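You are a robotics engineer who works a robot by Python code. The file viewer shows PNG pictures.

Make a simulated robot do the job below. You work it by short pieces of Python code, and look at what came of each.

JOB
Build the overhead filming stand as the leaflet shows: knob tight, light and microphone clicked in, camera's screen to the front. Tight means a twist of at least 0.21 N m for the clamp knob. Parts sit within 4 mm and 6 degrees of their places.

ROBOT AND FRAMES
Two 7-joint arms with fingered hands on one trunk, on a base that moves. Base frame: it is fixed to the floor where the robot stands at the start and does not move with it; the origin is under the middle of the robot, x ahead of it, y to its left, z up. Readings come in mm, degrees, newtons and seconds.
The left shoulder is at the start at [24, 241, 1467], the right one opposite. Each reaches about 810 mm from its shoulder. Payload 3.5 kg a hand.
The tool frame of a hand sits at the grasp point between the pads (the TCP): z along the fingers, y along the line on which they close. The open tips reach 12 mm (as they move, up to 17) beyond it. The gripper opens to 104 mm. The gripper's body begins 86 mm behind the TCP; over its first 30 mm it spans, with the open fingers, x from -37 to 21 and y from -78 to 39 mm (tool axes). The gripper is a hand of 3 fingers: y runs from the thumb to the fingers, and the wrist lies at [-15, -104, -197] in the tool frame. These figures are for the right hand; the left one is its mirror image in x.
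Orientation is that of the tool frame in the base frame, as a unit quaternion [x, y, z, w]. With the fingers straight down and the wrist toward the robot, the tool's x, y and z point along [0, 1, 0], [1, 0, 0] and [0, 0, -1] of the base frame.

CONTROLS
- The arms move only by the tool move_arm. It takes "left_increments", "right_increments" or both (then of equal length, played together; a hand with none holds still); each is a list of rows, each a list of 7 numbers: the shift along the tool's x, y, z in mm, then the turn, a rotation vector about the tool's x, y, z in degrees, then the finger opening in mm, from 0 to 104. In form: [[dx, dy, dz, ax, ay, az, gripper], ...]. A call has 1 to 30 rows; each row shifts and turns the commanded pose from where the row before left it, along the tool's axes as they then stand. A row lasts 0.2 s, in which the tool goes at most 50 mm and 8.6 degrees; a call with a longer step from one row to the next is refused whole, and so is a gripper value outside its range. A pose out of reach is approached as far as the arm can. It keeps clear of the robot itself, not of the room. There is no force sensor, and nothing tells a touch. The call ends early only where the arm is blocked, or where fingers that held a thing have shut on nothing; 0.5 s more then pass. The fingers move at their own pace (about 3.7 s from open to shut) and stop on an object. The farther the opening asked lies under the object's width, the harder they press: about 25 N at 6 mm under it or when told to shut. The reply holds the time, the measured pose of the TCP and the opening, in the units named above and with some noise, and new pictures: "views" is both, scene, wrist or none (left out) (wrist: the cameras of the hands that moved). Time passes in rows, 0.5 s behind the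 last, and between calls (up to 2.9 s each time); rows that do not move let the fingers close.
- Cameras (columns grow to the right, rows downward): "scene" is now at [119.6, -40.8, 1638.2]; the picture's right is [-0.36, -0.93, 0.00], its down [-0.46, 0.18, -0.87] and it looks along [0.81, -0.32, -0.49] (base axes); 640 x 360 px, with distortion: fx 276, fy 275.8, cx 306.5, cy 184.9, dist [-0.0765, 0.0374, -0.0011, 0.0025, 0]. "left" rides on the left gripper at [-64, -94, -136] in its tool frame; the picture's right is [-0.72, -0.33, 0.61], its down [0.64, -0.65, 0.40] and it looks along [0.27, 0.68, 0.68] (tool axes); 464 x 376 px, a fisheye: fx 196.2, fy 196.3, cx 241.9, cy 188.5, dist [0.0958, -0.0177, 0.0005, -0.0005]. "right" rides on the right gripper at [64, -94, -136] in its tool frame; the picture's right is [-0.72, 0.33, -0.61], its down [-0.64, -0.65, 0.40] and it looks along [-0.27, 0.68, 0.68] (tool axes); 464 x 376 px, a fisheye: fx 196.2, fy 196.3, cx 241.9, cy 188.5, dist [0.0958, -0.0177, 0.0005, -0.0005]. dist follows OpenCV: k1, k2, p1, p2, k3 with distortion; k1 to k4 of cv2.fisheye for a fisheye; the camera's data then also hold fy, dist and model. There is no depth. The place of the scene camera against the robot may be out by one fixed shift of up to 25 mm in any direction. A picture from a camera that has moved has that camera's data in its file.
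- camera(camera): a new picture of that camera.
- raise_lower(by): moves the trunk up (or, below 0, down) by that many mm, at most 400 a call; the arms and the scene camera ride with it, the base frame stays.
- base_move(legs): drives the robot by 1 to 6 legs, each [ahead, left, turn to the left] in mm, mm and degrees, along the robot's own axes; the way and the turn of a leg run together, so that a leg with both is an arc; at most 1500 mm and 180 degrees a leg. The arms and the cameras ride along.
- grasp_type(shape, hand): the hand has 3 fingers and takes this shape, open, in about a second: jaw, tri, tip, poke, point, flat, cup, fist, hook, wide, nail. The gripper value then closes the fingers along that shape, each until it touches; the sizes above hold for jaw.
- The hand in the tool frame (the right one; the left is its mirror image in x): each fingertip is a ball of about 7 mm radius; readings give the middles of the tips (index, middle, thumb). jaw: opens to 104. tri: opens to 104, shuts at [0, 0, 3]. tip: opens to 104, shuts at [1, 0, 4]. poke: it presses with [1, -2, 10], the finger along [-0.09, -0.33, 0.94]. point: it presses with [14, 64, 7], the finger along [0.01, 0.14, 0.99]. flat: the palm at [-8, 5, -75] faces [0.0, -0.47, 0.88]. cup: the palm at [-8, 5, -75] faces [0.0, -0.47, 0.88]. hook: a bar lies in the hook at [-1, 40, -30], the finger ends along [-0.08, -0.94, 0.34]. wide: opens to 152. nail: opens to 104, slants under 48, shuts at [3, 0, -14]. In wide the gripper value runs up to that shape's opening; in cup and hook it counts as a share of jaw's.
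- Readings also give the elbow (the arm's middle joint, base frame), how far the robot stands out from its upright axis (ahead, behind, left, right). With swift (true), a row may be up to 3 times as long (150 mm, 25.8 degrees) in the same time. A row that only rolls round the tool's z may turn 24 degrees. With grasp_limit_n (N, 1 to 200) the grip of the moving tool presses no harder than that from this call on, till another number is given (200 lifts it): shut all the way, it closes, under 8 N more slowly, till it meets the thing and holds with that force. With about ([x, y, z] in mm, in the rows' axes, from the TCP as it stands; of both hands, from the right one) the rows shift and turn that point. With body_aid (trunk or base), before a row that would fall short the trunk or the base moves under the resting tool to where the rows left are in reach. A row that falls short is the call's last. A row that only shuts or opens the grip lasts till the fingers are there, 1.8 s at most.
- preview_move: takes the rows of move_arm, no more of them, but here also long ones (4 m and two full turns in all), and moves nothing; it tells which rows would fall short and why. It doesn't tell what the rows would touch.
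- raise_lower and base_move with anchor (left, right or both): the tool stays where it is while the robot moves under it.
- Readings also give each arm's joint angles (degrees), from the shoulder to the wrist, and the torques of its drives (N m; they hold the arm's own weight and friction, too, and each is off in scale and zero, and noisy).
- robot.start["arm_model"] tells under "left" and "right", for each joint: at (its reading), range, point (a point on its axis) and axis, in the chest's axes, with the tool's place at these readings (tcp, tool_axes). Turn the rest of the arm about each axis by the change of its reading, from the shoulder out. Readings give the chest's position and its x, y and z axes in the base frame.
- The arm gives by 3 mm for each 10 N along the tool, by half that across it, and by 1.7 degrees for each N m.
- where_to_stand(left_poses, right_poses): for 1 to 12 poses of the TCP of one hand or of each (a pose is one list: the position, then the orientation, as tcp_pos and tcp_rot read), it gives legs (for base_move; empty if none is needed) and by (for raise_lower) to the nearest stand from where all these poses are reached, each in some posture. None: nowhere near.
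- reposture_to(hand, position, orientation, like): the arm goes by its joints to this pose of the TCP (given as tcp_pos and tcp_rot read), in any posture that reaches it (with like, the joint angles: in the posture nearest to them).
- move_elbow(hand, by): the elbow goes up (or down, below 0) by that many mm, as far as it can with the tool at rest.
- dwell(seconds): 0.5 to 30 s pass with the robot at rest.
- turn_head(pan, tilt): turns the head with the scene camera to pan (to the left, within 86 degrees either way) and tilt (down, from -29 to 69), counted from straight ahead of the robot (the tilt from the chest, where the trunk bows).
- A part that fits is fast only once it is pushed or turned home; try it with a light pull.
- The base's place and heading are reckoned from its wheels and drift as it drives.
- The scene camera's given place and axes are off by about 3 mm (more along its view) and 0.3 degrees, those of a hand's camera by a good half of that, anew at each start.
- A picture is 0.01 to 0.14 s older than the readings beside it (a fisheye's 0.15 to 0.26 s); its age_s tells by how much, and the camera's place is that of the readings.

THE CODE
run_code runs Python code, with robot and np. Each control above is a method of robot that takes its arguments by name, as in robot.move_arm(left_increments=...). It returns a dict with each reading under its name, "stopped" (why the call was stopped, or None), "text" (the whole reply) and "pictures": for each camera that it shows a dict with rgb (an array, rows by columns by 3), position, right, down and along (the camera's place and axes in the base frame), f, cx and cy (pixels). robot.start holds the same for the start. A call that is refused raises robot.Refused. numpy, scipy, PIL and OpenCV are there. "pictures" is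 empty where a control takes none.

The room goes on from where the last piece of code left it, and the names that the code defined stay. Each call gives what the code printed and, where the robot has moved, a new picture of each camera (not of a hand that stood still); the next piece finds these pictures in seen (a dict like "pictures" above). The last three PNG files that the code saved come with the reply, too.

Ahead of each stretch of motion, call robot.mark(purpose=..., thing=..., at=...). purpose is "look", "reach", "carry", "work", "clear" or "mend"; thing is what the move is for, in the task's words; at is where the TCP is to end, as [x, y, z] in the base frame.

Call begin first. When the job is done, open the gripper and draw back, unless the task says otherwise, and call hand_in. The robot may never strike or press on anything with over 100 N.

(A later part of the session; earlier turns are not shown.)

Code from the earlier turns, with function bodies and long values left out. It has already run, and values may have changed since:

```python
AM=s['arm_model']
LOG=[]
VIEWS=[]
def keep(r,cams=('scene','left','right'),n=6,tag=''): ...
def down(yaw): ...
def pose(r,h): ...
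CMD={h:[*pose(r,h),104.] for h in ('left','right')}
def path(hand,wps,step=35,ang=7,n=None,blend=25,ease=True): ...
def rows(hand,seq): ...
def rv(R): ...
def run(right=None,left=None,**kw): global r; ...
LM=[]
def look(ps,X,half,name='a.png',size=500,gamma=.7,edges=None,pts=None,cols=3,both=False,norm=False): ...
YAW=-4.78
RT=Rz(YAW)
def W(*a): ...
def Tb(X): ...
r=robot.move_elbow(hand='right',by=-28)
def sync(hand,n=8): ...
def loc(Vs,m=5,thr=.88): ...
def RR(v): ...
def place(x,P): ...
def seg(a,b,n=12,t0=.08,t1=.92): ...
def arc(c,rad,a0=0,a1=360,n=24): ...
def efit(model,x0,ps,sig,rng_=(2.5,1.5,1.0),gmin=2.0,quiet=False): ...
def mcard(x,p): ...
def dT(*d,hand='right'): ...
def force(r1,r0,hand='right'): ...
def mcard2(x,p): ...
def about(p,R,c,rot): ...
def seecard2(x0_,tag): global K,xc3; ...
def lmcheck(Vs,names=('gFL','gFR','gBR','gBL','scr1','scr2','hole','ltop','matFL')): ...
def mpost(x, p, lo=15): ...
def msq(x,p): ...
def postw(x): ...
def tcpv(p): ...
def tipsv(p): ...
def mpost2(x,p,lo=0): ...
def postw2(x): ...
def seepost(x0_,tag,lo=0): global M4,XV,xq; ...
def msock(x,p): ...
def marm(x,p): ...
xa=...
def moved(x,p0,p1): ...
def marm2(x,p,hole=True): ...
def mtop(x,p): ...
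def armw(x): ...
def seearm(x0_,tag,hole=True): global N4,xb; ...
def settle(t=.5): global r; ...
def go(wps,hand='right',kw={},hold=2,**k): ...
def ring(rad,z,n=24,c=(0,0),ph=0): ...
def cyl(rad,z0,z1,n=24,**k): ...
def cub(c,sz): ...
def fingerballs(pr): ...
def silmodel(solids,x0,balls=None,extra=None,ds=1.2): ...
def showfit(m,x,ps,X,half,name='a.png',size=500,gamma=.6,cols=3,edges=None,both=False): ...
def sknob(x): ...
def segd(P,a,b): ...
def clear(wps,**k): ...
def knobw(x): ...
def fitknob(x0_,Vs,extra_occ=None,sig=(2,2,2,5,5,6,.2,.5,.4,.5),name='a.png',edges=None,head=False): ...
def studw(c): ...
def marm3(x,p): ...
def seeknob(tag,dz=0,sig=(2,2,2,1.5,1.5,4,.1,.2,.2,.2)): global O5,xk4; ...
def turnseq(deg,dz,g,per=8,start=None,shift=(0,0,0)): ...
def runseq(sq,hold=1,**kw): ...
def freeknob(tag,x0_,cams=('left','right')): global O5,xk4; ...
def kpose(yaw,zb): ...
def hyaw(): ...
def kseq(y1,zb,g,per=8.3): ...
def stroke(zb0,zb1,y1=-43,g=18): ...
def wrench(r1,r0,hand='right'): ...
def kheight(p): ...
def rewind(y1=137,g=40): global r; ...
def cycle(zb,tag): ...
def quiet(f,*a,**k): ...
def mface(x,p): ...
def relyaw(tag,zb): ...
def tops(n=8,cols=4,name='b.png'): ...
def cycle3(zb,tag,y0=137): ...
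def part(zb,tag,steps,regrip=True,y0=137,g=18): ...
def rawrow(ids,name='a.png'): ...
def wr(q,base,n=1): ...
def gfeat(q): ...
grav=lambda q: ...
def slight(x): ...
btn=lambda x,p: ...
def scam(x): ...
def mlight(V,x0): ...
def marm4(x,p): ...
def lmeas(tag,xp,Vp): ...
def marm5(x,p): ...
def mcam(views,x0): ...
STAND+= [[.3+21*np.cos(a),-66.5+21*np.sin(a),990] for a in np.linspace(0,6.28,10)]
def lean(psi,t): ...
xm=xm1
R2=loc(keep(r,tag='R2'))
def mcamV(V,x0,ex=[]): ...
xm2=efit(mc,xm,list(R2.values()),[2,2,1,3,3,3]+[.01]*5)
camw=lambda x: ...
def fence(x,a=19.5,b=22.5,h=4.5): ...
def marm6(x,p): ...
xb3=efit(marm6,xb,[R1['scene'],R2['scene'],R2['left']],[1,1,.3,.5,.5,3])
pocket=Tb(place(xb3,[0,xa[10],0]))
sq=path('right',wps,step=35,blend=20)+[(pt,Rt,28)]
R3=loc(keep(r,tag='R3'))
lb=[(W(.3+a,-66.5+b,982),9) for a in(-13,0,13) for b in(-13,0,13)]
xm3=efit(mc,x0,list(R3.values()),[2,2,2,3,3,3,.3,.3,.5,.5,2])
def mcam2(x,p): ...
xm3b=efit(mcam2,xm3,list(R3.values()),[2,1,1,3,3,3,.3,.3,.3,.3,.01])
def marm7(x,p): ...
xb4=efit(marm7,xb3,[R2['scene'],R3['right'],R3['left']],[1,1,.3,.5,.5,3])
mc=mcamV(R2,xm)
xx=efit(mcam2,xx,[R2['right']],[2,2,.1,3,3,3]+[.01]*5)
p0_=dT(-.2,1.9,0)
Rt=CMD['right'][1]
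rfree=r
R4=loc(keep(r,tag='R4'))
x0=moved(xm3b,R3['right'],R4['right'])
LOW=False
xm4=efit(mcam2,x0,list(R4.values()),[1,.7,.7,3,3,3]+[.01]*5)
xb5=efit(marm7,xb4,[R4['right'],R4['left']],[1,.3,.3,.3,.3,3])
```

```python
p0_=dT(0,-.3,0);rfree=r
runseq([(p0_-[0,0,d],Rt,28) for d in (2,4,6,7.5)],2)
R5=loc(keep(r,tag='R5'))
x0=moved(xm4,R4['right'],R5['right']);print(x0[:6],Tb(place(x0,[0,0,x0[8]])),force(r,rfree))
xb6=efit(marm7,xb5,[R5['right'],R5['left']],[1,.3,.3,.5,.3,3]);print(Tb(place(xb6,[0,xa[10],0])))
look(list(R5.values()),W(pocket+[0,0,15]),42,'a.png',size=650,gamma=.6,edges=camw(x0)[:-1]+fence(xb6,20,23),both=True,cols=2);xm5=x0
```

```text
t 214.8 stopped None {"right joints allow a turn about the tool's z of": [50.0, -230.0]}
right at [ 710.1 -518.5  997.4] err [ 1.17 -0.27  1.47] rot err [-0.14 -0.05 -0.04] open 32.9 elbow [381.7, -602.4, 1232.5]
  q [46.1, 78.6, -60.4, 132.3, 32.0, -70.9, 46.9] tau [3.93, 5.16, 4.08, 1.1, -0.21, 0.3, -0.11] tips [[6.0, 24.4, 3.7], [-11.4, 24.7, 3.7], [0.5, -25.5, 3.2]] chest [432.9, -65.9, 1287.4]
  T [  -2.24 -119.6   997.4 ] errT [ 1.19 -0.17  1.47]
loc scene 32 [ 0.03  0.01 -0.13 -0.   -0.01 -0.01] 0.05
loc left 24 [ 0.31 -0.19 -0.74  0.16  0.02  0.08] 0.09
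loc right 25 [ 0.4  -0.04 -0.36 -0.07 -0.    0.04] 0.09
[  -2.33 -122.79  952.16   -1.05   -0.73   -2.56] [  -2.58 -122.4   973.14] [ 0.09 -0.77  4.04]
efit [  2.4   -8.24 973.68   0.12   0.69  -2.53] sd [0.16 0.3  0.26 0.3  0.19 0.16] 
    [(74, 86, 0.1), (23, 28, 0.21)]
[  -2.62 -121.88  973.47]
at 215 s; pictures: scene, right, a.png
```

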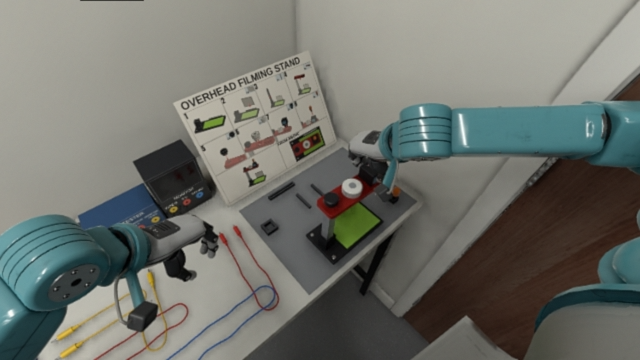

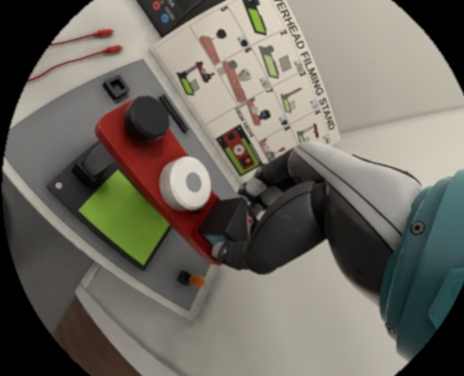

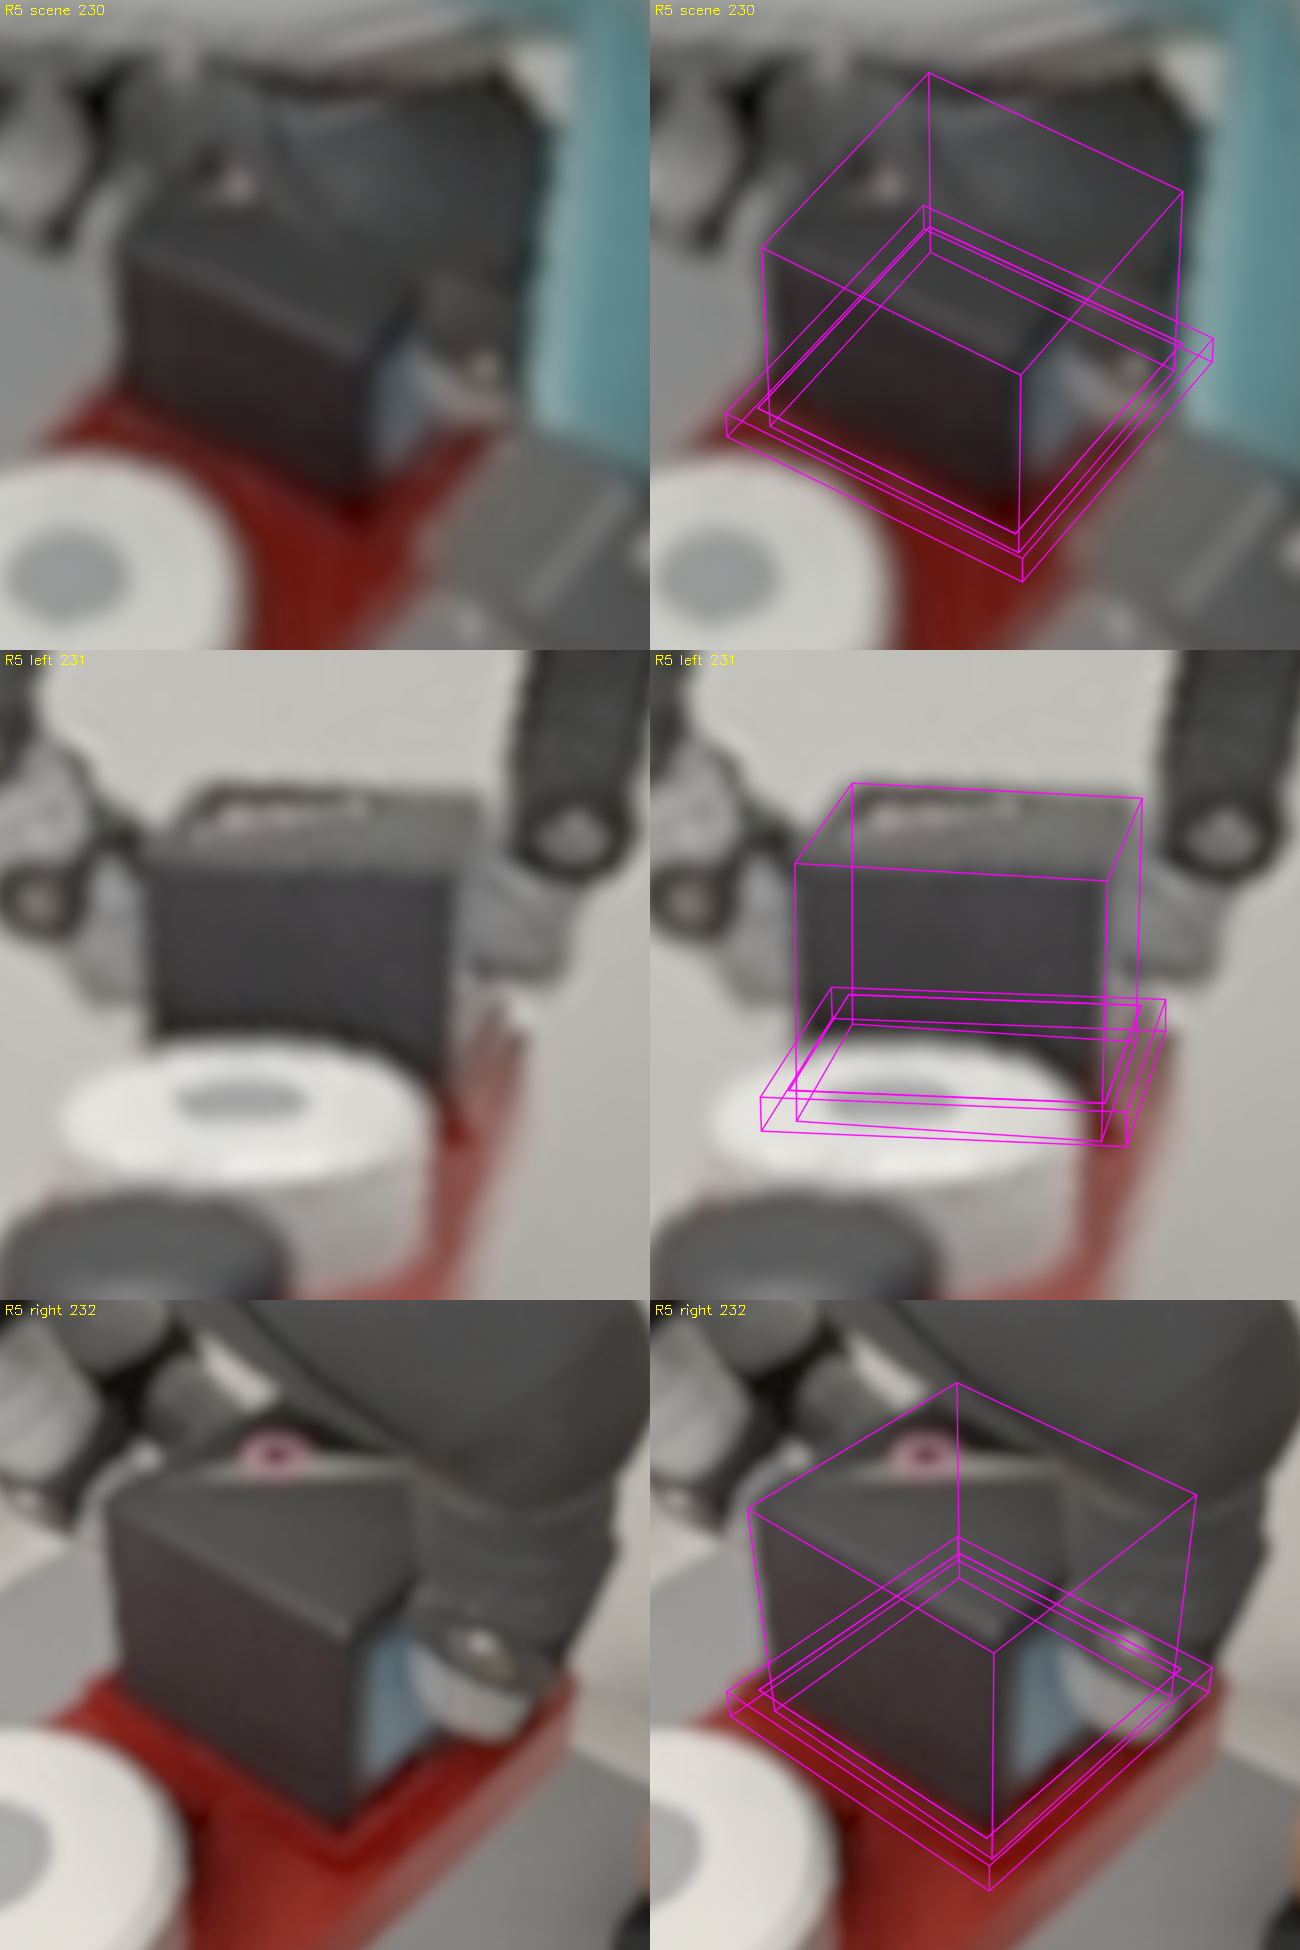

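```python
def smic(x):
    # origin: centre of the head; x6 radius, x7 half height, x8 corner radius, x9 stem radius
    R_,h,c=x[6],x[7],x[8];o=[]
    for a in (0,20,40,60,90):
        for s_ in(1,-1): o.append(ring(R_-c+c*np.cos(np.radians(a))+1e-3,s_*(h-c+c*np.sin(np.radians(a))),24))
    return [np.vstack(o)]
xc=np.array([-17,-245,841,0,0,0,10,16,8,5.])
vw=[VIEWS[i] for i in (24,30,42,189,193,75,2,226,188)]
mm=silmodel(smic,xc);xc=efit(mm,xc,vw,[3,3,3,.01,.01,.01,2,3,3,.01])
mm=silmodel(smic,xc);xc=efit(mm,xc,vw,[3,3,3,3,3,.01,2,3,3,.01])
showfit(mm,xc,vw,W(-17,-245,832),36,'a.png',size=550,gamma=.5);
look(vw[:6],W(-17,-245,820),24,'b.png',size=550,gamma=.8,norm=45);
print([l['name'] for l in LM if np.linalg.norm(Tb(l['X'])-[-17,-245,830])<50])
```

```text
efit [ -17.17 -245.69  841.83    0.     -0.     -0.      9.33   13.81    6.05    5.  ] sd [0.03 0.08 0.11 0.01 0.01 0.01 0.04 0.29 0.47 0.01] 
    [(53, 53, 0.18), (56, 57, 0.14), (63, 63, 0.22), (64, 79, 0.54), (56, 100, 0.2), (43, 43, 0.24), (36, 36, 0.66), (40, 42, 0.4), (43, 44, 0.32)]
efit [ -17.21 -245.18  842.24    6.23    0.1    -0.      9.33   14.07    7.16    5.  ] sd [0.03 0.08 0.1  0.99 0.35 0.01 0.04 0.26 0.51 0.01] 
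    [(50, 50, 0.14), (51, 52, 0.11), (56, 56, 0.25), (57, 65, 0.29), (44, 96, 0.24), (42, 42, 0.21), (34, 36, 0.52), (42, 42, 0.49), (44, 44, 0.3)]
[]
at 215 s; pictures: a.png, b.png
```

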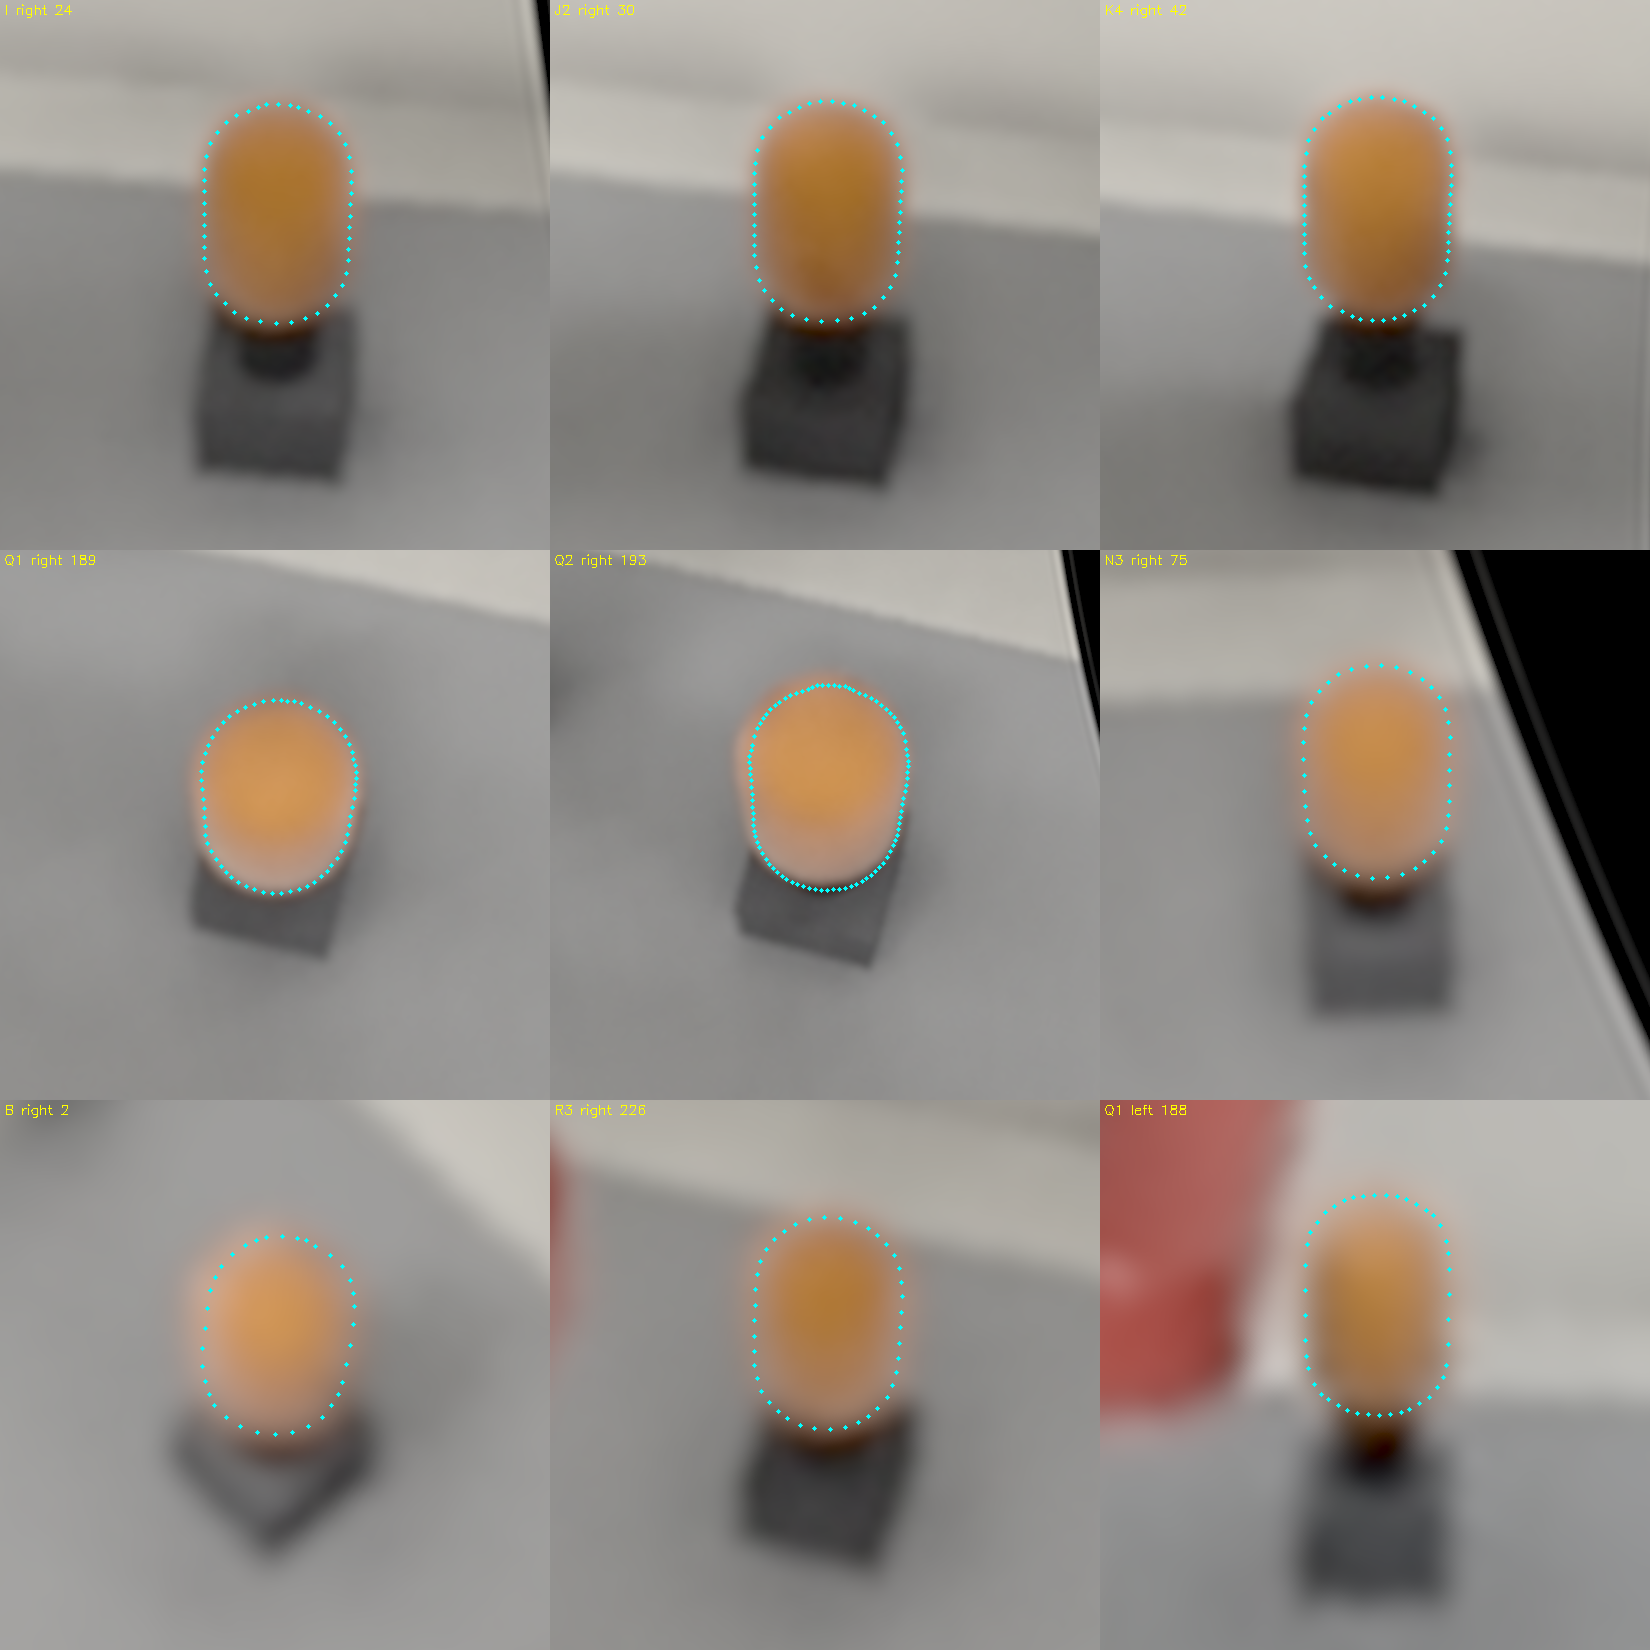

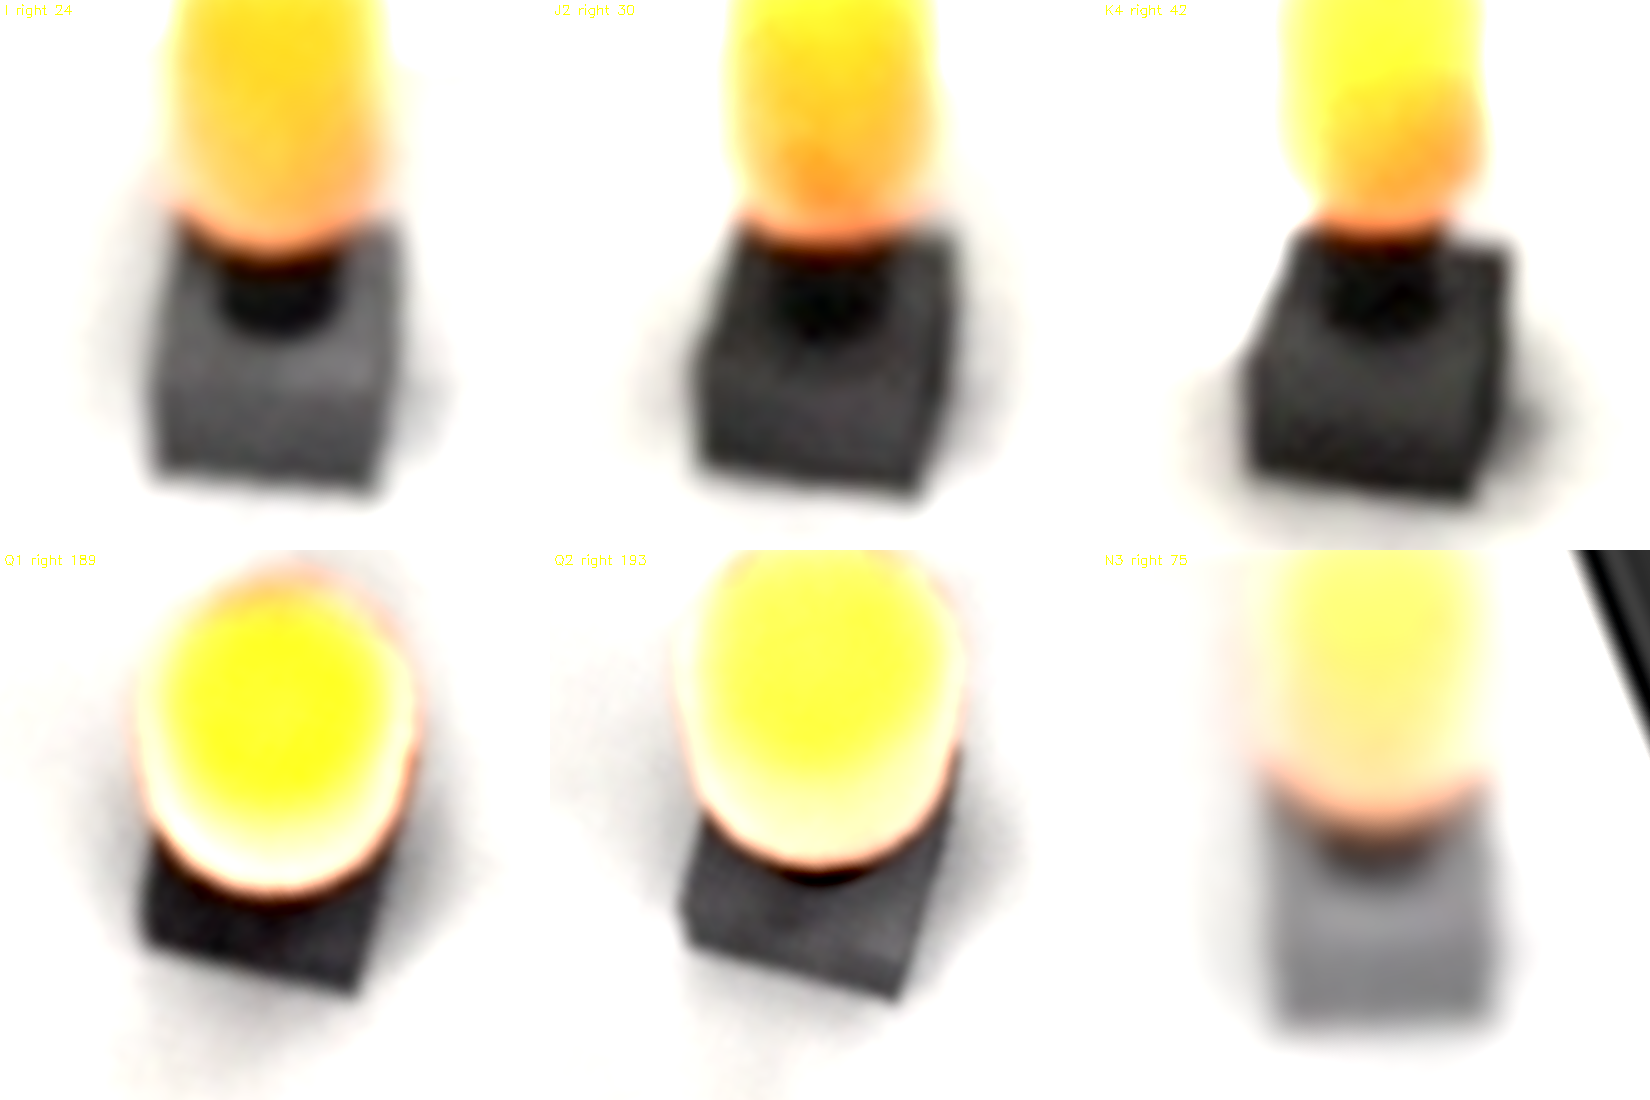

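```python
STAND+= [[-2.4+a,-122+b,1008] for a in(-19,19) for b in(-19,0,19)]
xc=np.array([-16.9,-245.6,841.3,0,0,0,9.8,14.7,7.5,5.])
Rg=RT@RR([0,-3,0])@RT.T@down(YAW+0);pg=W(xc[:3])-Rg@np.array([-1.8,2.8,2.7])
wps=[(dT(0,-25,25),None,50),(W(-12,-205,1005),lean(0,9),44),(pg+[0,0,70],Rg,40),(pg+[0,0,7],Rg,36)]
clear(wps+[(pg,Rg,36),(W(-15,-215,1060),down(YAW+8),15),(W(4,-122,1065),down(YAW+20),15),(W(4,-122,1035),down(YAW+20),15)],step=40)
print('jack',Tb(place(xm5,[7.6,-.6,56.6])))
```

```text
0 [  -3. -133. 1009.] [ 47.  81. -59. 132.  35. -69.  45.] e0.0 stand [172. 162.  49. 139.   1.   7.] left 256 wall 73
2 [ -11. -199. 1003.] [ 45.  93. -61. 119.  55. -41.  30.] e0.0 stand [177. 167.  57. 139.  47.  49.] left 343 wall 72
4 [ -18. -234.  938.] [ 40.  91. -67. 104.  69. -21.  16.] e0.0 stand [152. 142.  56. 108.  73.  79.] left 387 wall 54
6 [ -20. -244.  864.] [ 35.  83. -71.  91.  81. -11.  -0.] e0.0 stand [130. 120.  62.  95.  94. 115.] left 402 wall 36
8 [ -19. -236.  900.] [ 38.  87. -69.  96.  83. -16.  -2.] e0.0 stand [139. 129.  53.  99.  82.  88.] left 397 wall 40
10 [ -17. -226.  976.] [ 43.  94. -64. 105.  90. -27.  -5.] e0.0 stand [181. 171.  68. 138.  65.  69.] left 401 wall 45
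12 [ -15. -214. 1049.] [ 48.  97. -56. 109.  95. -40.  -7.] e0.0 stand [236. 226. 113. 196.  72.  75.] left 402 wall 52
14 [  -1. -149. 1064.] [ 51.  93. -53. 116.  91. -47.  -3.] e0.0 stand [229. 219. 107. 205.  41.  45.] left 340 wall 72
16 [   4. -122. 1035.] [ 49.  89. -55. 118.  85. -44.  -1.] e0.0 stand [196. 186.  79. 178.  12.  18.] left 309 wall 71
jack [   4.54 -122.68 1008.85]
at 215 s; pictures: none, as the robot has not moved
```

```python
for psi,psj in ((-25,-10),(-35,0)):
    print(psi,psj)
    Rg=down(YAW+psi)@RR([-3,0,0]);pg=W(xc[:3])-Rg@np.array([-1.8,2.8,2.7])
    wps=[(dT(0,-25,28),None,54),(W(-10,-195,1005),lean(psi*.7,12),44),(pg+[0,0,70],Rg,40),(pg+[0,0,7],Rg,36)]
    w2=wps+[(pg,Rg,36),(pg+[0,0,25],Rg,36),(W(2,-195,1060),down(YAW+psi),15),(W(4,-122,1065),down(YAW+psj),15),(W(4,-122,1035),down(YAW+psj),15)]
    clear(w2,step=40)
    print(robot.preview_move(right_increments=rows('right',path('right',w2,step=40)))['text'])
print(rv(RT.T@Rg@down(YAW+psi).T@RT))
```

```text
-25 -10
0 [  -3. -132. 1010.] [ 47.  81. -59. 132.  36. -69.  45.] e0.0 stand [173. 163.  49. 140.   3.   9.] left 256 wall 73
2 [  -7. -174. 1013.] [ 47.  86. -58. 127.  40. -64.  49.] e0.0 stand [175. 165.  54. 135.  29.  22.] left 283 wall 71
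4 [ -13. -211.  975.] [ 43.  89. -62. 119.  38. -51.  60.] e0.0 stand [146. 136.  41.  99.  61.  44.] left 313 wall 71
6 [ -19. -241.  906.] [ 36.  87. -68. 107.  28. -33.  74.] e0.0 stand [115. 105.  52.  61.  99.  77.] left 346 wall 65
8 [ -19. -243.  857.] [ 32.  81. -69.  99.  19. -30.  80.] e0.0 stand [ 93.  83.  49.  52. 105. 105.] left 349 wall 64
10 [ -12. -227.  932.] [ 38.  88. -65. 111.  34. -38.  69.] e0.0 stand [121. 111.  46.  71.  77.  58.] left 333 wall 72
12 [  -4. -209. 1006.] [ 45.  92. -59. 118.  49. -49.  60.] e0.0 stand [174. 164.  70. 131.  60.  51.] left 324 wall 72
14 [   2. -178. 1061.] [ 50.  91. -52. 123.  58. -59.  54.] e0.0 stand [223. 213. 108. 187.  55.  51.] left 317 wall 71
16 [   4. -122. 1054.] [ 50.  88. -53. 129.  58. -59.  49.] e0.0 stand [216. 206.  97. 194.  31.  35.] left 287 wall 71
17 [   4. -122. 1035.] [ 48.  88. -55. 128.  54. -56.  51.] e0.0 stand [198. 188.  78. 177.  12.  18.] left 280 wall 71
every row is in reach
right fingertips at the last pose, as now bent (base frame): [[741.0, -522.0, 1031.0], [737.0, -538.0, 1031.0], [692.0, -515.0, 1032.0]]
-35 0
0 [  -3. -132. 1010.] [ 47.  81. -59. 132.  36. -69.  45.] e0.0 stand [173. 163.  49. 140.   3.   9.] left 256 wall 73
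2 [  -6. -166. 1016.] [ 48.  85. -58. 129.  39. -68.  50.] e0.0 stand [176. 166.  56. 138.  22.  16.] left 272 wall 71
4 [ -10. -194. 1002.] [ 46.  85. -58. 124.  39. -68.  60.] e0.0 stand [164. 154.  51. 117.  53.  33.] left 283 wall 71
6 [ -16. -228.  941.] [ 39.  87. -64. 115.  31. -50.  76.] e0.0 stand [119. 109.  43.  65.  85.  52.] left 315 wall 72
8 [ -18. -242.  868.] [ 33.  80. -67. 103.  19. -41.  88.] e0.0 stand [ 82.  72.  42.  31. 109.  93.] left 330 wall 67
10 [ -15. -236.  895.] [ 35.  83. -66. 108.  24. -44.  84.] e0.0 stand [91. 81. 41. 35. 96. 74.] left 323 wall 73
12 [  -8. -218.  969.] [ 41.  88. -61. 117.  37. -53.  76.] e0.0 stand [139. 129.  49.  91.  66.  48.] left 313 wall 71
14 [   0. -199. 1042.] [ 49.  89. -54. 122.  50. -65.  68.] e0.0 stand [202. 192.  97. 163.  63.  51.] left 310 wall 71
16 [   3. -174. 1061.] [ 50.  90. -52. 125.  56. -63.  58.] e0.0 stand [222. 212. 108. 187.  53.  49.] left 308 wall 71
18 [   3. -146. 1063.] [ 51.  91. -52. 126.  61. -57.  46.] e0.0 stand [225. 215. 106. 196.  41.  44.] left 308 wall 71
20 [   4. -122. 1054.] [ 50.  90. -53. 126.  66. -52.  34.] e0.0 stand [216. 206.  97. 193.  31.  35.] left 306 wall 71
21 [   4. -122. 1035.] [ 48.  89. -55. 125.  62. -49.  36.] e0.0 stand [198. 188.  78. 177.  12.  17.] left 300 wall 71
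every row is in reach
right fingertips at the last pose, as now bent (base frame): [[741.0, -517.0, 1031.0], [739.0, -534.0, 1031.0], [691.0, -519.0, 1032.0]]
[-1.72 -2.46 -0.  ]
at 215 s; pictures: scene
```

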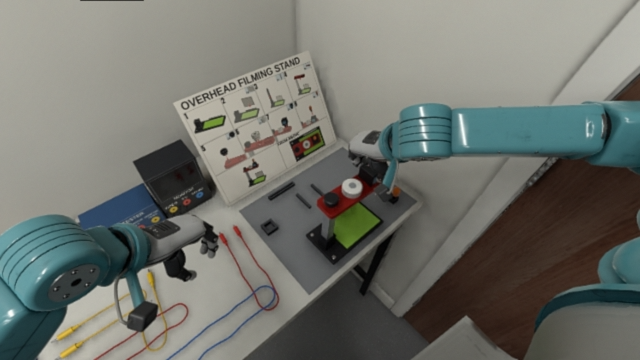

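```python
for q in LOG[:26]:
    if 'right_joint angles' in q:
        p,R=pose(q,'right');y=RT.T@R[:,1]
        print(q['clock'],q['stopped'],Tb(p).round(),round(np.degrees(np.arctan2(y[1],y[0]))),q['right_joint angles'],Tb(q['right_elbow']).round(),q['chest position'][2])
print(AM['right']['axis'],AM['right']['at'])
```

```text
3.6 None [ -87. -195. 1050.] -10 [-7.0, 88.6, -37.7, 109.8, 20.9, -22.1, 69.4] [-392. -227. 1439.] 1468.4
4.8 None [ -87. -195. 1051.] -10 [-7.0, 88.6, -37.7, 109.8, 20.8, -22.1, 69.4] [-390. -226. 1438.] 1468.4
6.8 None [ -87. -194. 1052.] -10 [0.7, 110.7, -42.6, 122.9, 22.7, -18.1, 83.5] [-381. -219. 1457.] 1368.0
9.1 None [  75.  -64. 1058.] 0 [-58.0, 129.2, 25.7, 112.1, 39.9, -27.1, 84.4] [-208. -185. 1447.] 1367.7
10.6 None [ 73. -64. 979.] 0 [-57.6, 123.5, 30.0, 115.4, 40.7, -31.4, 79.0] [-215. -204. 1351.] 1287.8
11.9 None [159. -41. 943.] 0 [-66.3, 146.8, 27.2, 93.7, 41.6, -19.1, 94.2] [-120. -126. 1349.] 1287.7
12.3 None [160. -41. 943.] 0 [-66.2, 146.7, 27.2, 93.9, 41.5, -19.2, 94.2] [-116. -127. 1350.] 1286.6
14.2 None [ -57. -142.  925.] 0 [-23.1, 101.4, -18.4, 122.0, 16.3, -21.7, 78.3] [-343. -232. 1320.] 1290.0
15.2 None [ -58. -142.  925.] 0 [-2.6, 95.8, -34.4, 122.2, 28.7, -24.4, 61.6] [-367. -237. 1298.] 1287.4
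17.5 None [209. -23. 884.] 0 [44.6, 28.8, -42.2, 73.3, 34.2, -56.5, 18.2] [-172.  -92. 1090.] 1287.6
20.3 None [211. -24. 852.] 0 [43.5, 26.6, -42.7, 67.0, 33.6, -50.8, 16.2] [-164.  -82. 1083.] 1287.6
22.7 None [  47. -107.  881.] 0 [16.7, 59.7, -32.6, 105.0, 40.9, -47.9, 26.2] [-325. -191. 1129.] 1287.8
23.8 None [  46. -108.  878.] -4 [8.0, 59.8, -27.4, 106.6, 33.4, -39.1, 35.0] [-346. -191. 1125.] 1287.8
24.7 None [  49. -107.  875.] -4 [7.2, 59.1, -27.1, 105.7, 32.3, -37.2, 35.0] [-349. -187. 1124.] 1287.8
25.7 None [  51. -108.  869.] -4 [7.3, 58.5, -27.3, 104.8, 31.9, -36.7, 34.7] [-346. -184. 1120.] 1287.9
26.8 None [  47. -109.  867.] -4 [6.0, 57.5, -26.5, 105.8, 27.5, -37.7, 35.7] [-351. -181. 1115.] 1287.8
27.6 None [  48. -108.  863.] -4 [6.1, 56.6, -26.7, 104.9, 26.8, -37.1, 35.4] [-351. -179. 1112.] 1287.9
29.0 None [  48. -108.  859.] -4 [5.9, 56.4, -26.8, 104.6, 26.5, -37.0, 35.4] [-349. -177. 1110.] 1287.8
31.4 None [131.  76. 954.] 0 [38.4, 30.0, -43.3, 107.6, 23.8, -80.4, 37.6] [-195.  -92. 1074.] 1287.9
33.3 None [133.  77. 948.] 0 [38.0, 29.9, -43.5, 106.8, 23.4, -79.4, 37.5] [-196.  -91. 1071.] 1287.9
34.6 None [132.  75. 978.] 0 [40.6, 30.0, -42.0, 109.3, 25.9, -84.0, 37.2] [-187.  -94. 1081.] 1287.9
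37.0 None [   1.   -3. 1008.] -3 [18.0, 57.4, -24.5, 139.4, 34.5, -82.1, 46.6] [-315. -187. 1129.] 1287.8
37.8 None [  -1.   -3. 1001.] -3 [16.0, 57.5, -24.8, 139.6, 31.9, -80.1, 47.0] [-322. -187. 1124.] 1287.8
39.2 None [ -0.  -3. 998.] -3 [15.1, 57.6, -25.0, 139.3, 30.7, -79.2, 46.8] [-323. -191. 1124.] 1287.9
40.4 None [ -1.  -4. 992.] -3 [14.7, 57.9, -25.3, 138.9, 30.7, -78.5, 46.1] [-327. -185. 1123.] 1287.8
41.9 None [ -1.  -2. 972.] -3 [12.6, 56.5, -27.0, 137.2, 27.0, -76.1, 46.0] [-330. -179. 1115.] 1287.8
[[0.0, -1.0, 0.0], [-0.9926, 0.0, 0.1214], [-0.0032, -0.9997, -0.0259], [0.7033, -0.0206, 0.7106], [0.6702, 0.3524, -0.6531], [0.7416, -0.3523, 0.5709], [0.6099, -0.0002, -0.7925]] [-6.98, 88.51, -37.72, 109.72, 20.85, -22.13, 69.35]
at 215 s; pictures: none, as the robot has not moved
```

```python
p0_=dT(0,0,1.3);Rt=CMD['right'][1]
robot.mark(purpose='clear',thing='camera',at=(p0_+RT@[0,-25,28]).round(1).tolist())
run(right=[(p0_,Rt,54),(p0_,Rt,54),(p0_,Rt,54)])
psi=-25
Rg=down(YAW+psi)@RR([-3,0,0]);pg=W(xc[:3])-Rg@np.array([-1.8,2.6,2.7])
robot.mark(purpose='reach',thing='microphone',at=pg.round(1).tolist())
assert r['right_opening']>42
wps=[(dT(0,-25,27),None,54),(W(-10,-197,1005),lean(psi*.6,12),50),(pg+[0,0,70],Rg,38),(pg+[0,0,7],Rg,36)]
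sq=path('right',wps,step=38,blend=20)+[(pg,Rg,36)]
print(np.array([np.r_[Tb(p),g] for p,R,g in sq]).round())
runseq(sq,2)
S1=loc(keep(r,tag='S1'))
t_,R_t=tcpv(S1['right']);print('centre in tool',R_t.T@(W(xc[:3])-t_))
mm=silmodel(smic,xc,balls=fingerballs(S1['right']));x=efit(mm,xc,[S1['right'],VIEWS[24],VIEWS[30],VIEWS[42],VIEWS[193]],[2,2,1,.01,.01,.01,1,1,1,.01]);print('centre in tool',R_t.T@(W(x[:3])-t_))
showfit(mm,x,list(S1.values()),W(xc[:3]),40,'a.png',size=600,gamma=.6);
look([S1['scene'],S1['left']],W(-2,-122,995),45,'b.png',size=650,gamma=.6,edges=camw(xm5)[:-1],both=True,cols=2);
```

```text
t 215.9 stopped None {"right joints allow a turn about the tool's z of": [50.0, -230.0]}
right at [ 708.2 -517.9  997.5] err [-0.73  0.33  0.27] rot err [ 0.11  0.15 -0.25] open 50.8 elbow [381.7, -602.4, 1232.5]
  q [46.1, 78.6, -60.4, 132.5, 32.2, -71.1, 46.9] tau [5.12, 5.69, 5.5, 0.99, -0.87, 0.2, -0.18] tips [[5.7, 34.2, 3.4], [-11.3, 32.6, 3.6], [-0.2, -33.5, 3.7]] chest [433.2, -66.1, 1287.3]
[[  -3. -132. 1010.   54.]
 [  -5. -155. 1020.   50.]
 [  -8. -177. 1012.   50.]
 [ -10. -198.  999.   38.]
 [ -13. -215.  969.   38.]
 [ -16. -231.  937.   38.]
 [ -19. -242.  904.   36.]
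 [ -19. -243.  869.   36.]
 [ -19. -243.  851.   36.]
 [ -19. -243.  844.   36.]]
t 218.5 stopped None {"right joints allow a turn about the tool's z of": [180.0, -20.0]}
right at [ 681.6 -637.6  844. ] err [-1.91  2.32  0.14] rot err [ 0.21  0.01 -0.06] open 34.3 elbow [366.1, -596.3, 1221.3]
  q [34.7, 79.3, -73.1, 97.5, 16.1, -28.6, 83.2] tau [4.19, 8.15, 5.06, -0.08, -0.57, 0.21, -0.18] tips [[6.4, 26.1, 4.1], [-11.7, 24.4, 3.4], [-0.2, -26.0, 3.1]] chest [433.2, -66.1, 1287.2]
  T [ -20.72 -240.66  844.  ] errT [-2.1   2.15  0.14]
loc scene 32 [ 0.02  0.01 -0.15 -0.   -0.01 -0.01] 0.04
loc left 24 [ 0.36 -0.14 -0.84  0.16  0.02  0.09] 0.08
loc right 7 [ 0.08 -0.22 -0.12  0.07  0.04  0.07] 0.12
centre in tool [-3.06  5.1   3.29]
efit [ -17.1  -245.82  841.73    0.     -0.     -0.      9.36   14.42    6.85    5.  ] sd [0.04 0.09 0.11 0.01 0.01 0.01 0.04 0.26 0.43 0.01] 
    [(71, 77, 0.31), (50, 50, 0.2), (50, 51, 0.15), (60, 60, 0.25), (54, 96, 0.14)]
centre in tool [-3.35  5.04  2.86]
at 219 s; pictures: scene, right, a.png, b.png
```

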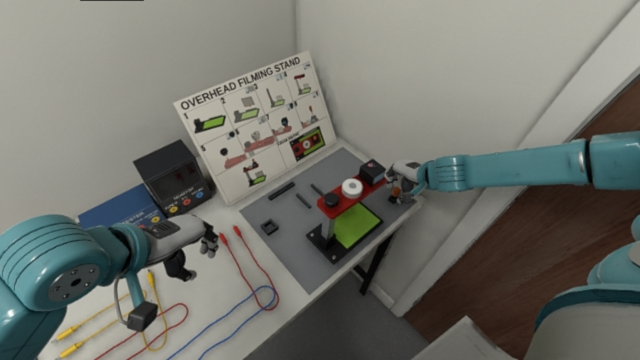

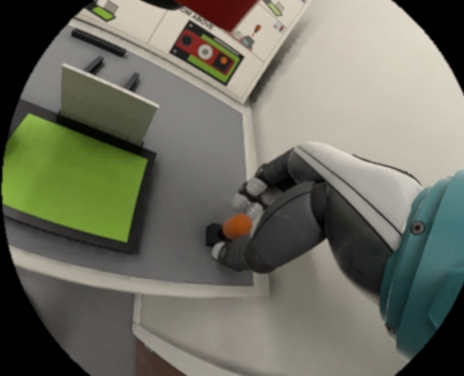

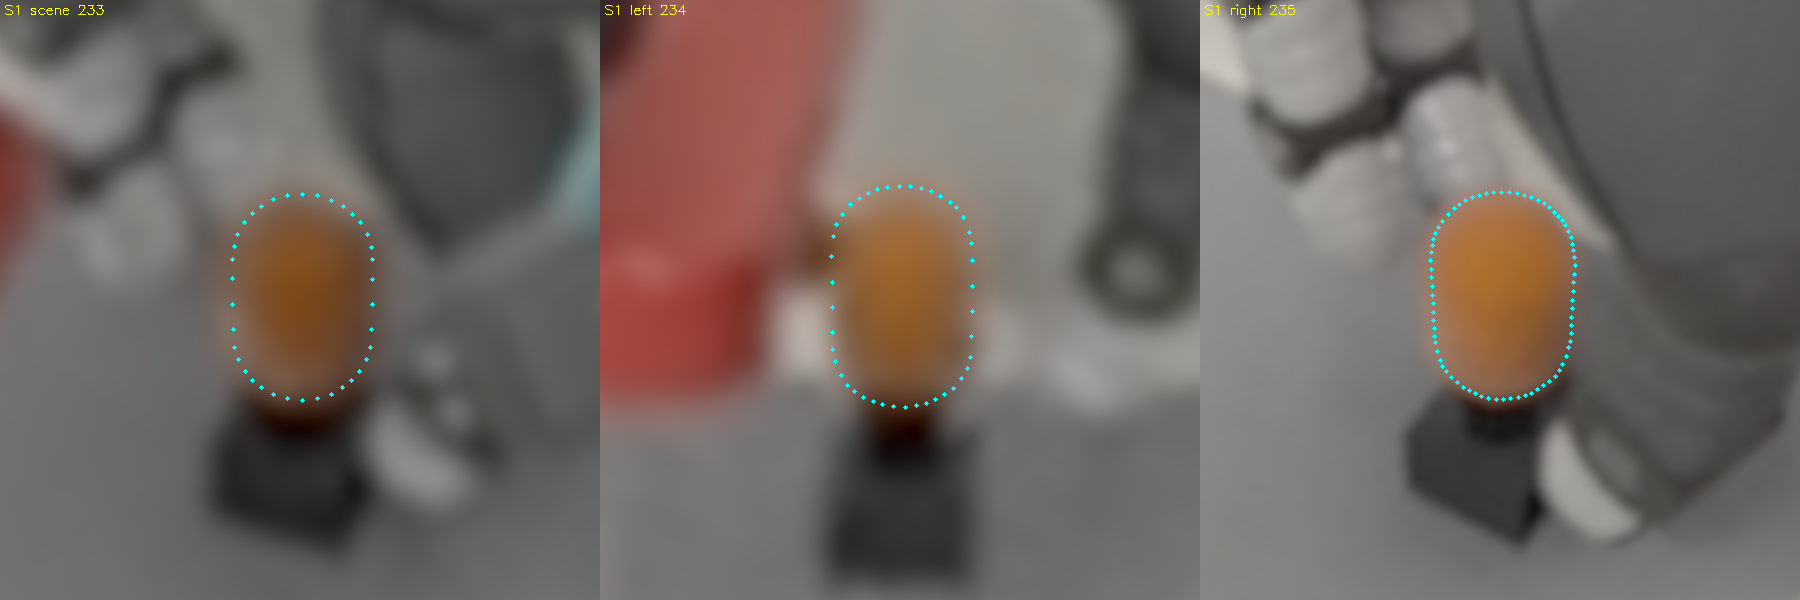

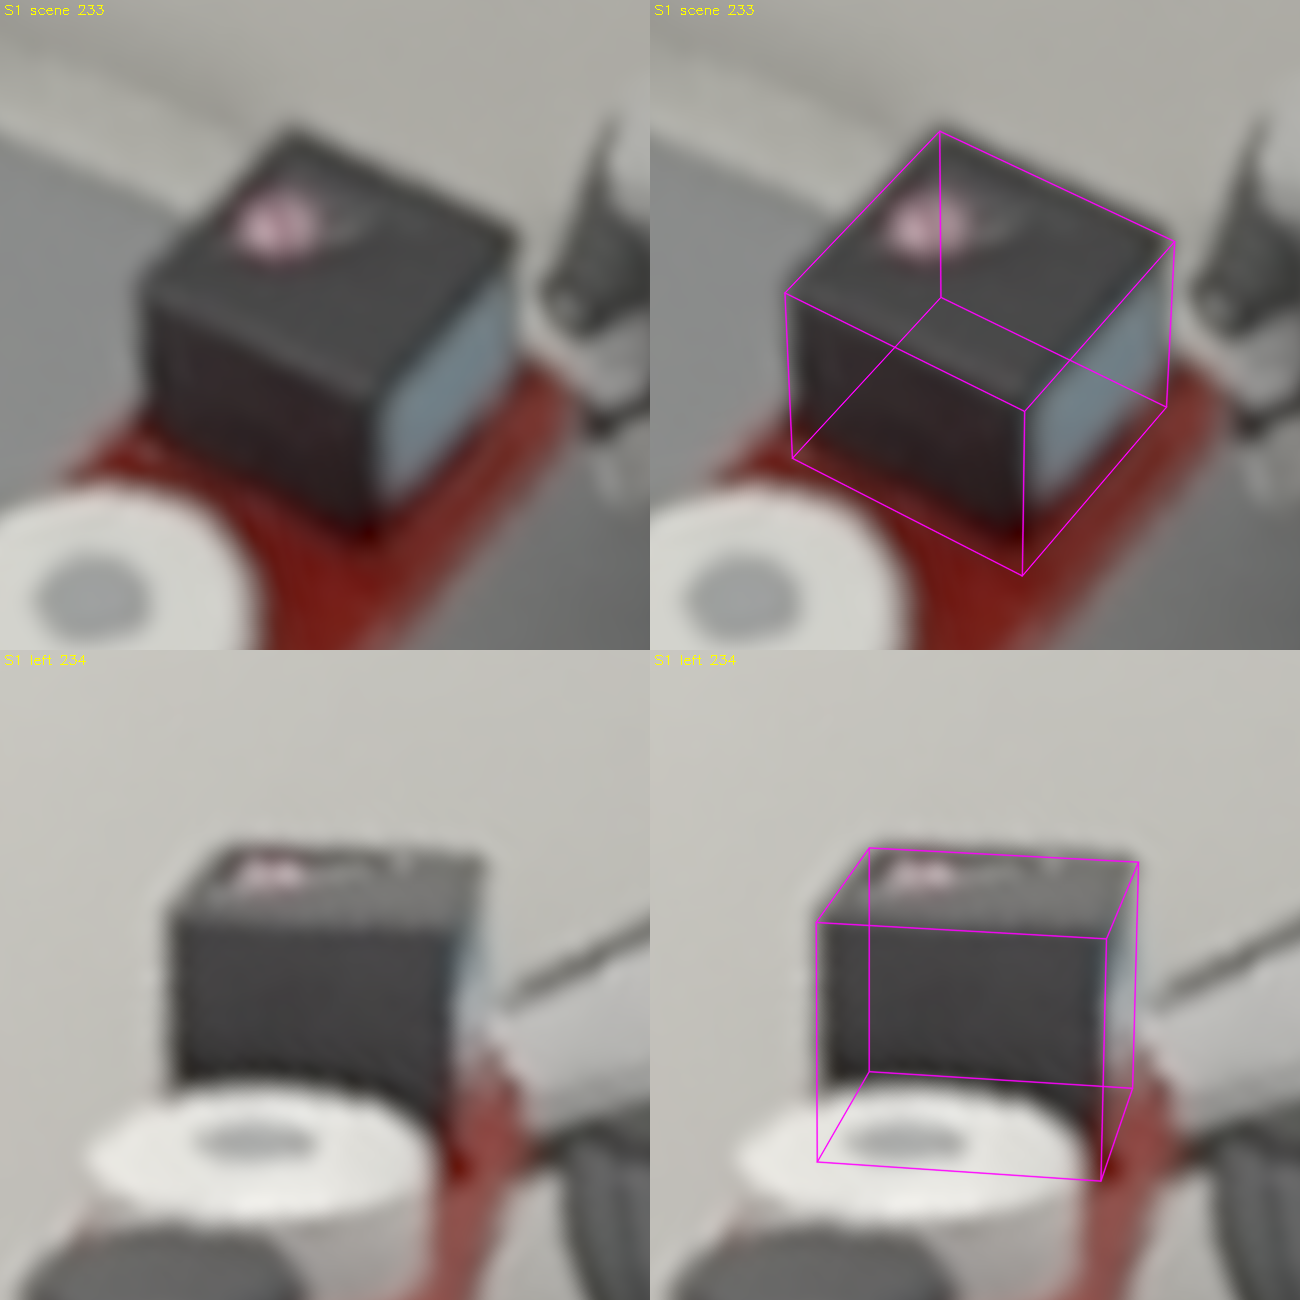

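```python
sync('right')
p0_=CMD['right'][0]+Rg@np.array([-.9,2.3,0]);Rt=CMD['right'][1]
run(right=[(p0_,Rt,26),(p0_,Rt,26)])
S1b=loc(keep(r,('right',),tag='S1b'))
t_,R_t=tcpv(S1b['right']);print('centre in tool',R_t.T@(W(xc[:3])-t_))
```

```text
sync right [-0.08  0.85 -0.61] [0.15 0.03 0.05] rms 1.01
t 219.4 stopped None {"right joints allow a turn about the tool's z of": [180.0, -10.0]}
right at [ 683.9 -639.4  842. ] err [-1.07  1.58 -1.37] rot err [ 0.07 -0.02 -0.11] open 25.3 elbow [366.1, -599.0, 1219.0]
  q [35.1, 79.1, -73.2, 96.6, 17.0, -28.1, 82.1] tau [4.59, 8.75, 5.59, 0.41, -0.63, 0.06, -0.15] tips [[6.6, 17.3, 2.6], [-11.1, 18.8, 2.6], [0.8, -13.9, 1.8]] chest [433.2, -66.1, 1287.2]
loc right 7 [-0.57  0.51 -1.38  0.13 -0.1  -0.01] 0.19
centre in tool [-3.34  3.88  1.13]
at 219 s; pictures: scene, right
```

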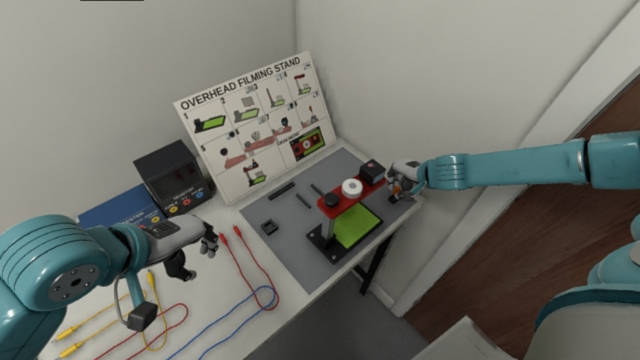

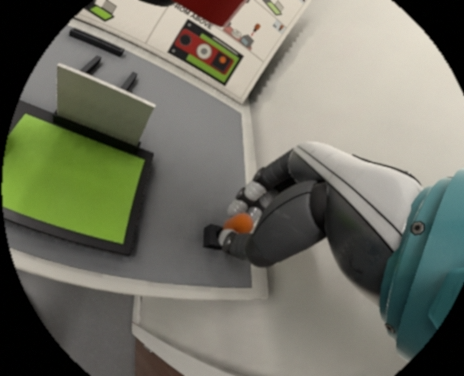

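```python
S1c=loc(keep(r,tag='S1c'))
showfit(silmodel(smic,xc),xc,[S1['right'],S1b['right']]+list(S1c.values()),W(xc[:3]),40,'a.png',size=600,gamma=.6);
o=robot.camera(camera='right');print({k:v for k,v in o.items() if k not in('pictures','text')})
o=robot.preview_move(right_increments=[[0,0,0,0,0,0,26]]);print((np.array(o['right fingertips at the last pose, as now bent (base frame)'])-CMD['right'][0])@CMD['right'][1])
```

```text
loc scene 32 [ 0.02  0.01 -0.11 -0.   -0.01 -0.01] 0.04
loc left 22 [ 0.38 -0.19 -0.9   0.16  0.01  0.08] 0.08
loc right 7 [-0.57  0.51 -1.38  0.13 -0.1  -0.01] 0.19
{'stopped': None, 'taken': ''}
[[  5.82  16.14   3.21]
 [-11.05  18.86   3.31]
 [  0.62 -13.04   0.71]]
at 219 s; pictures: scene, a.png
```

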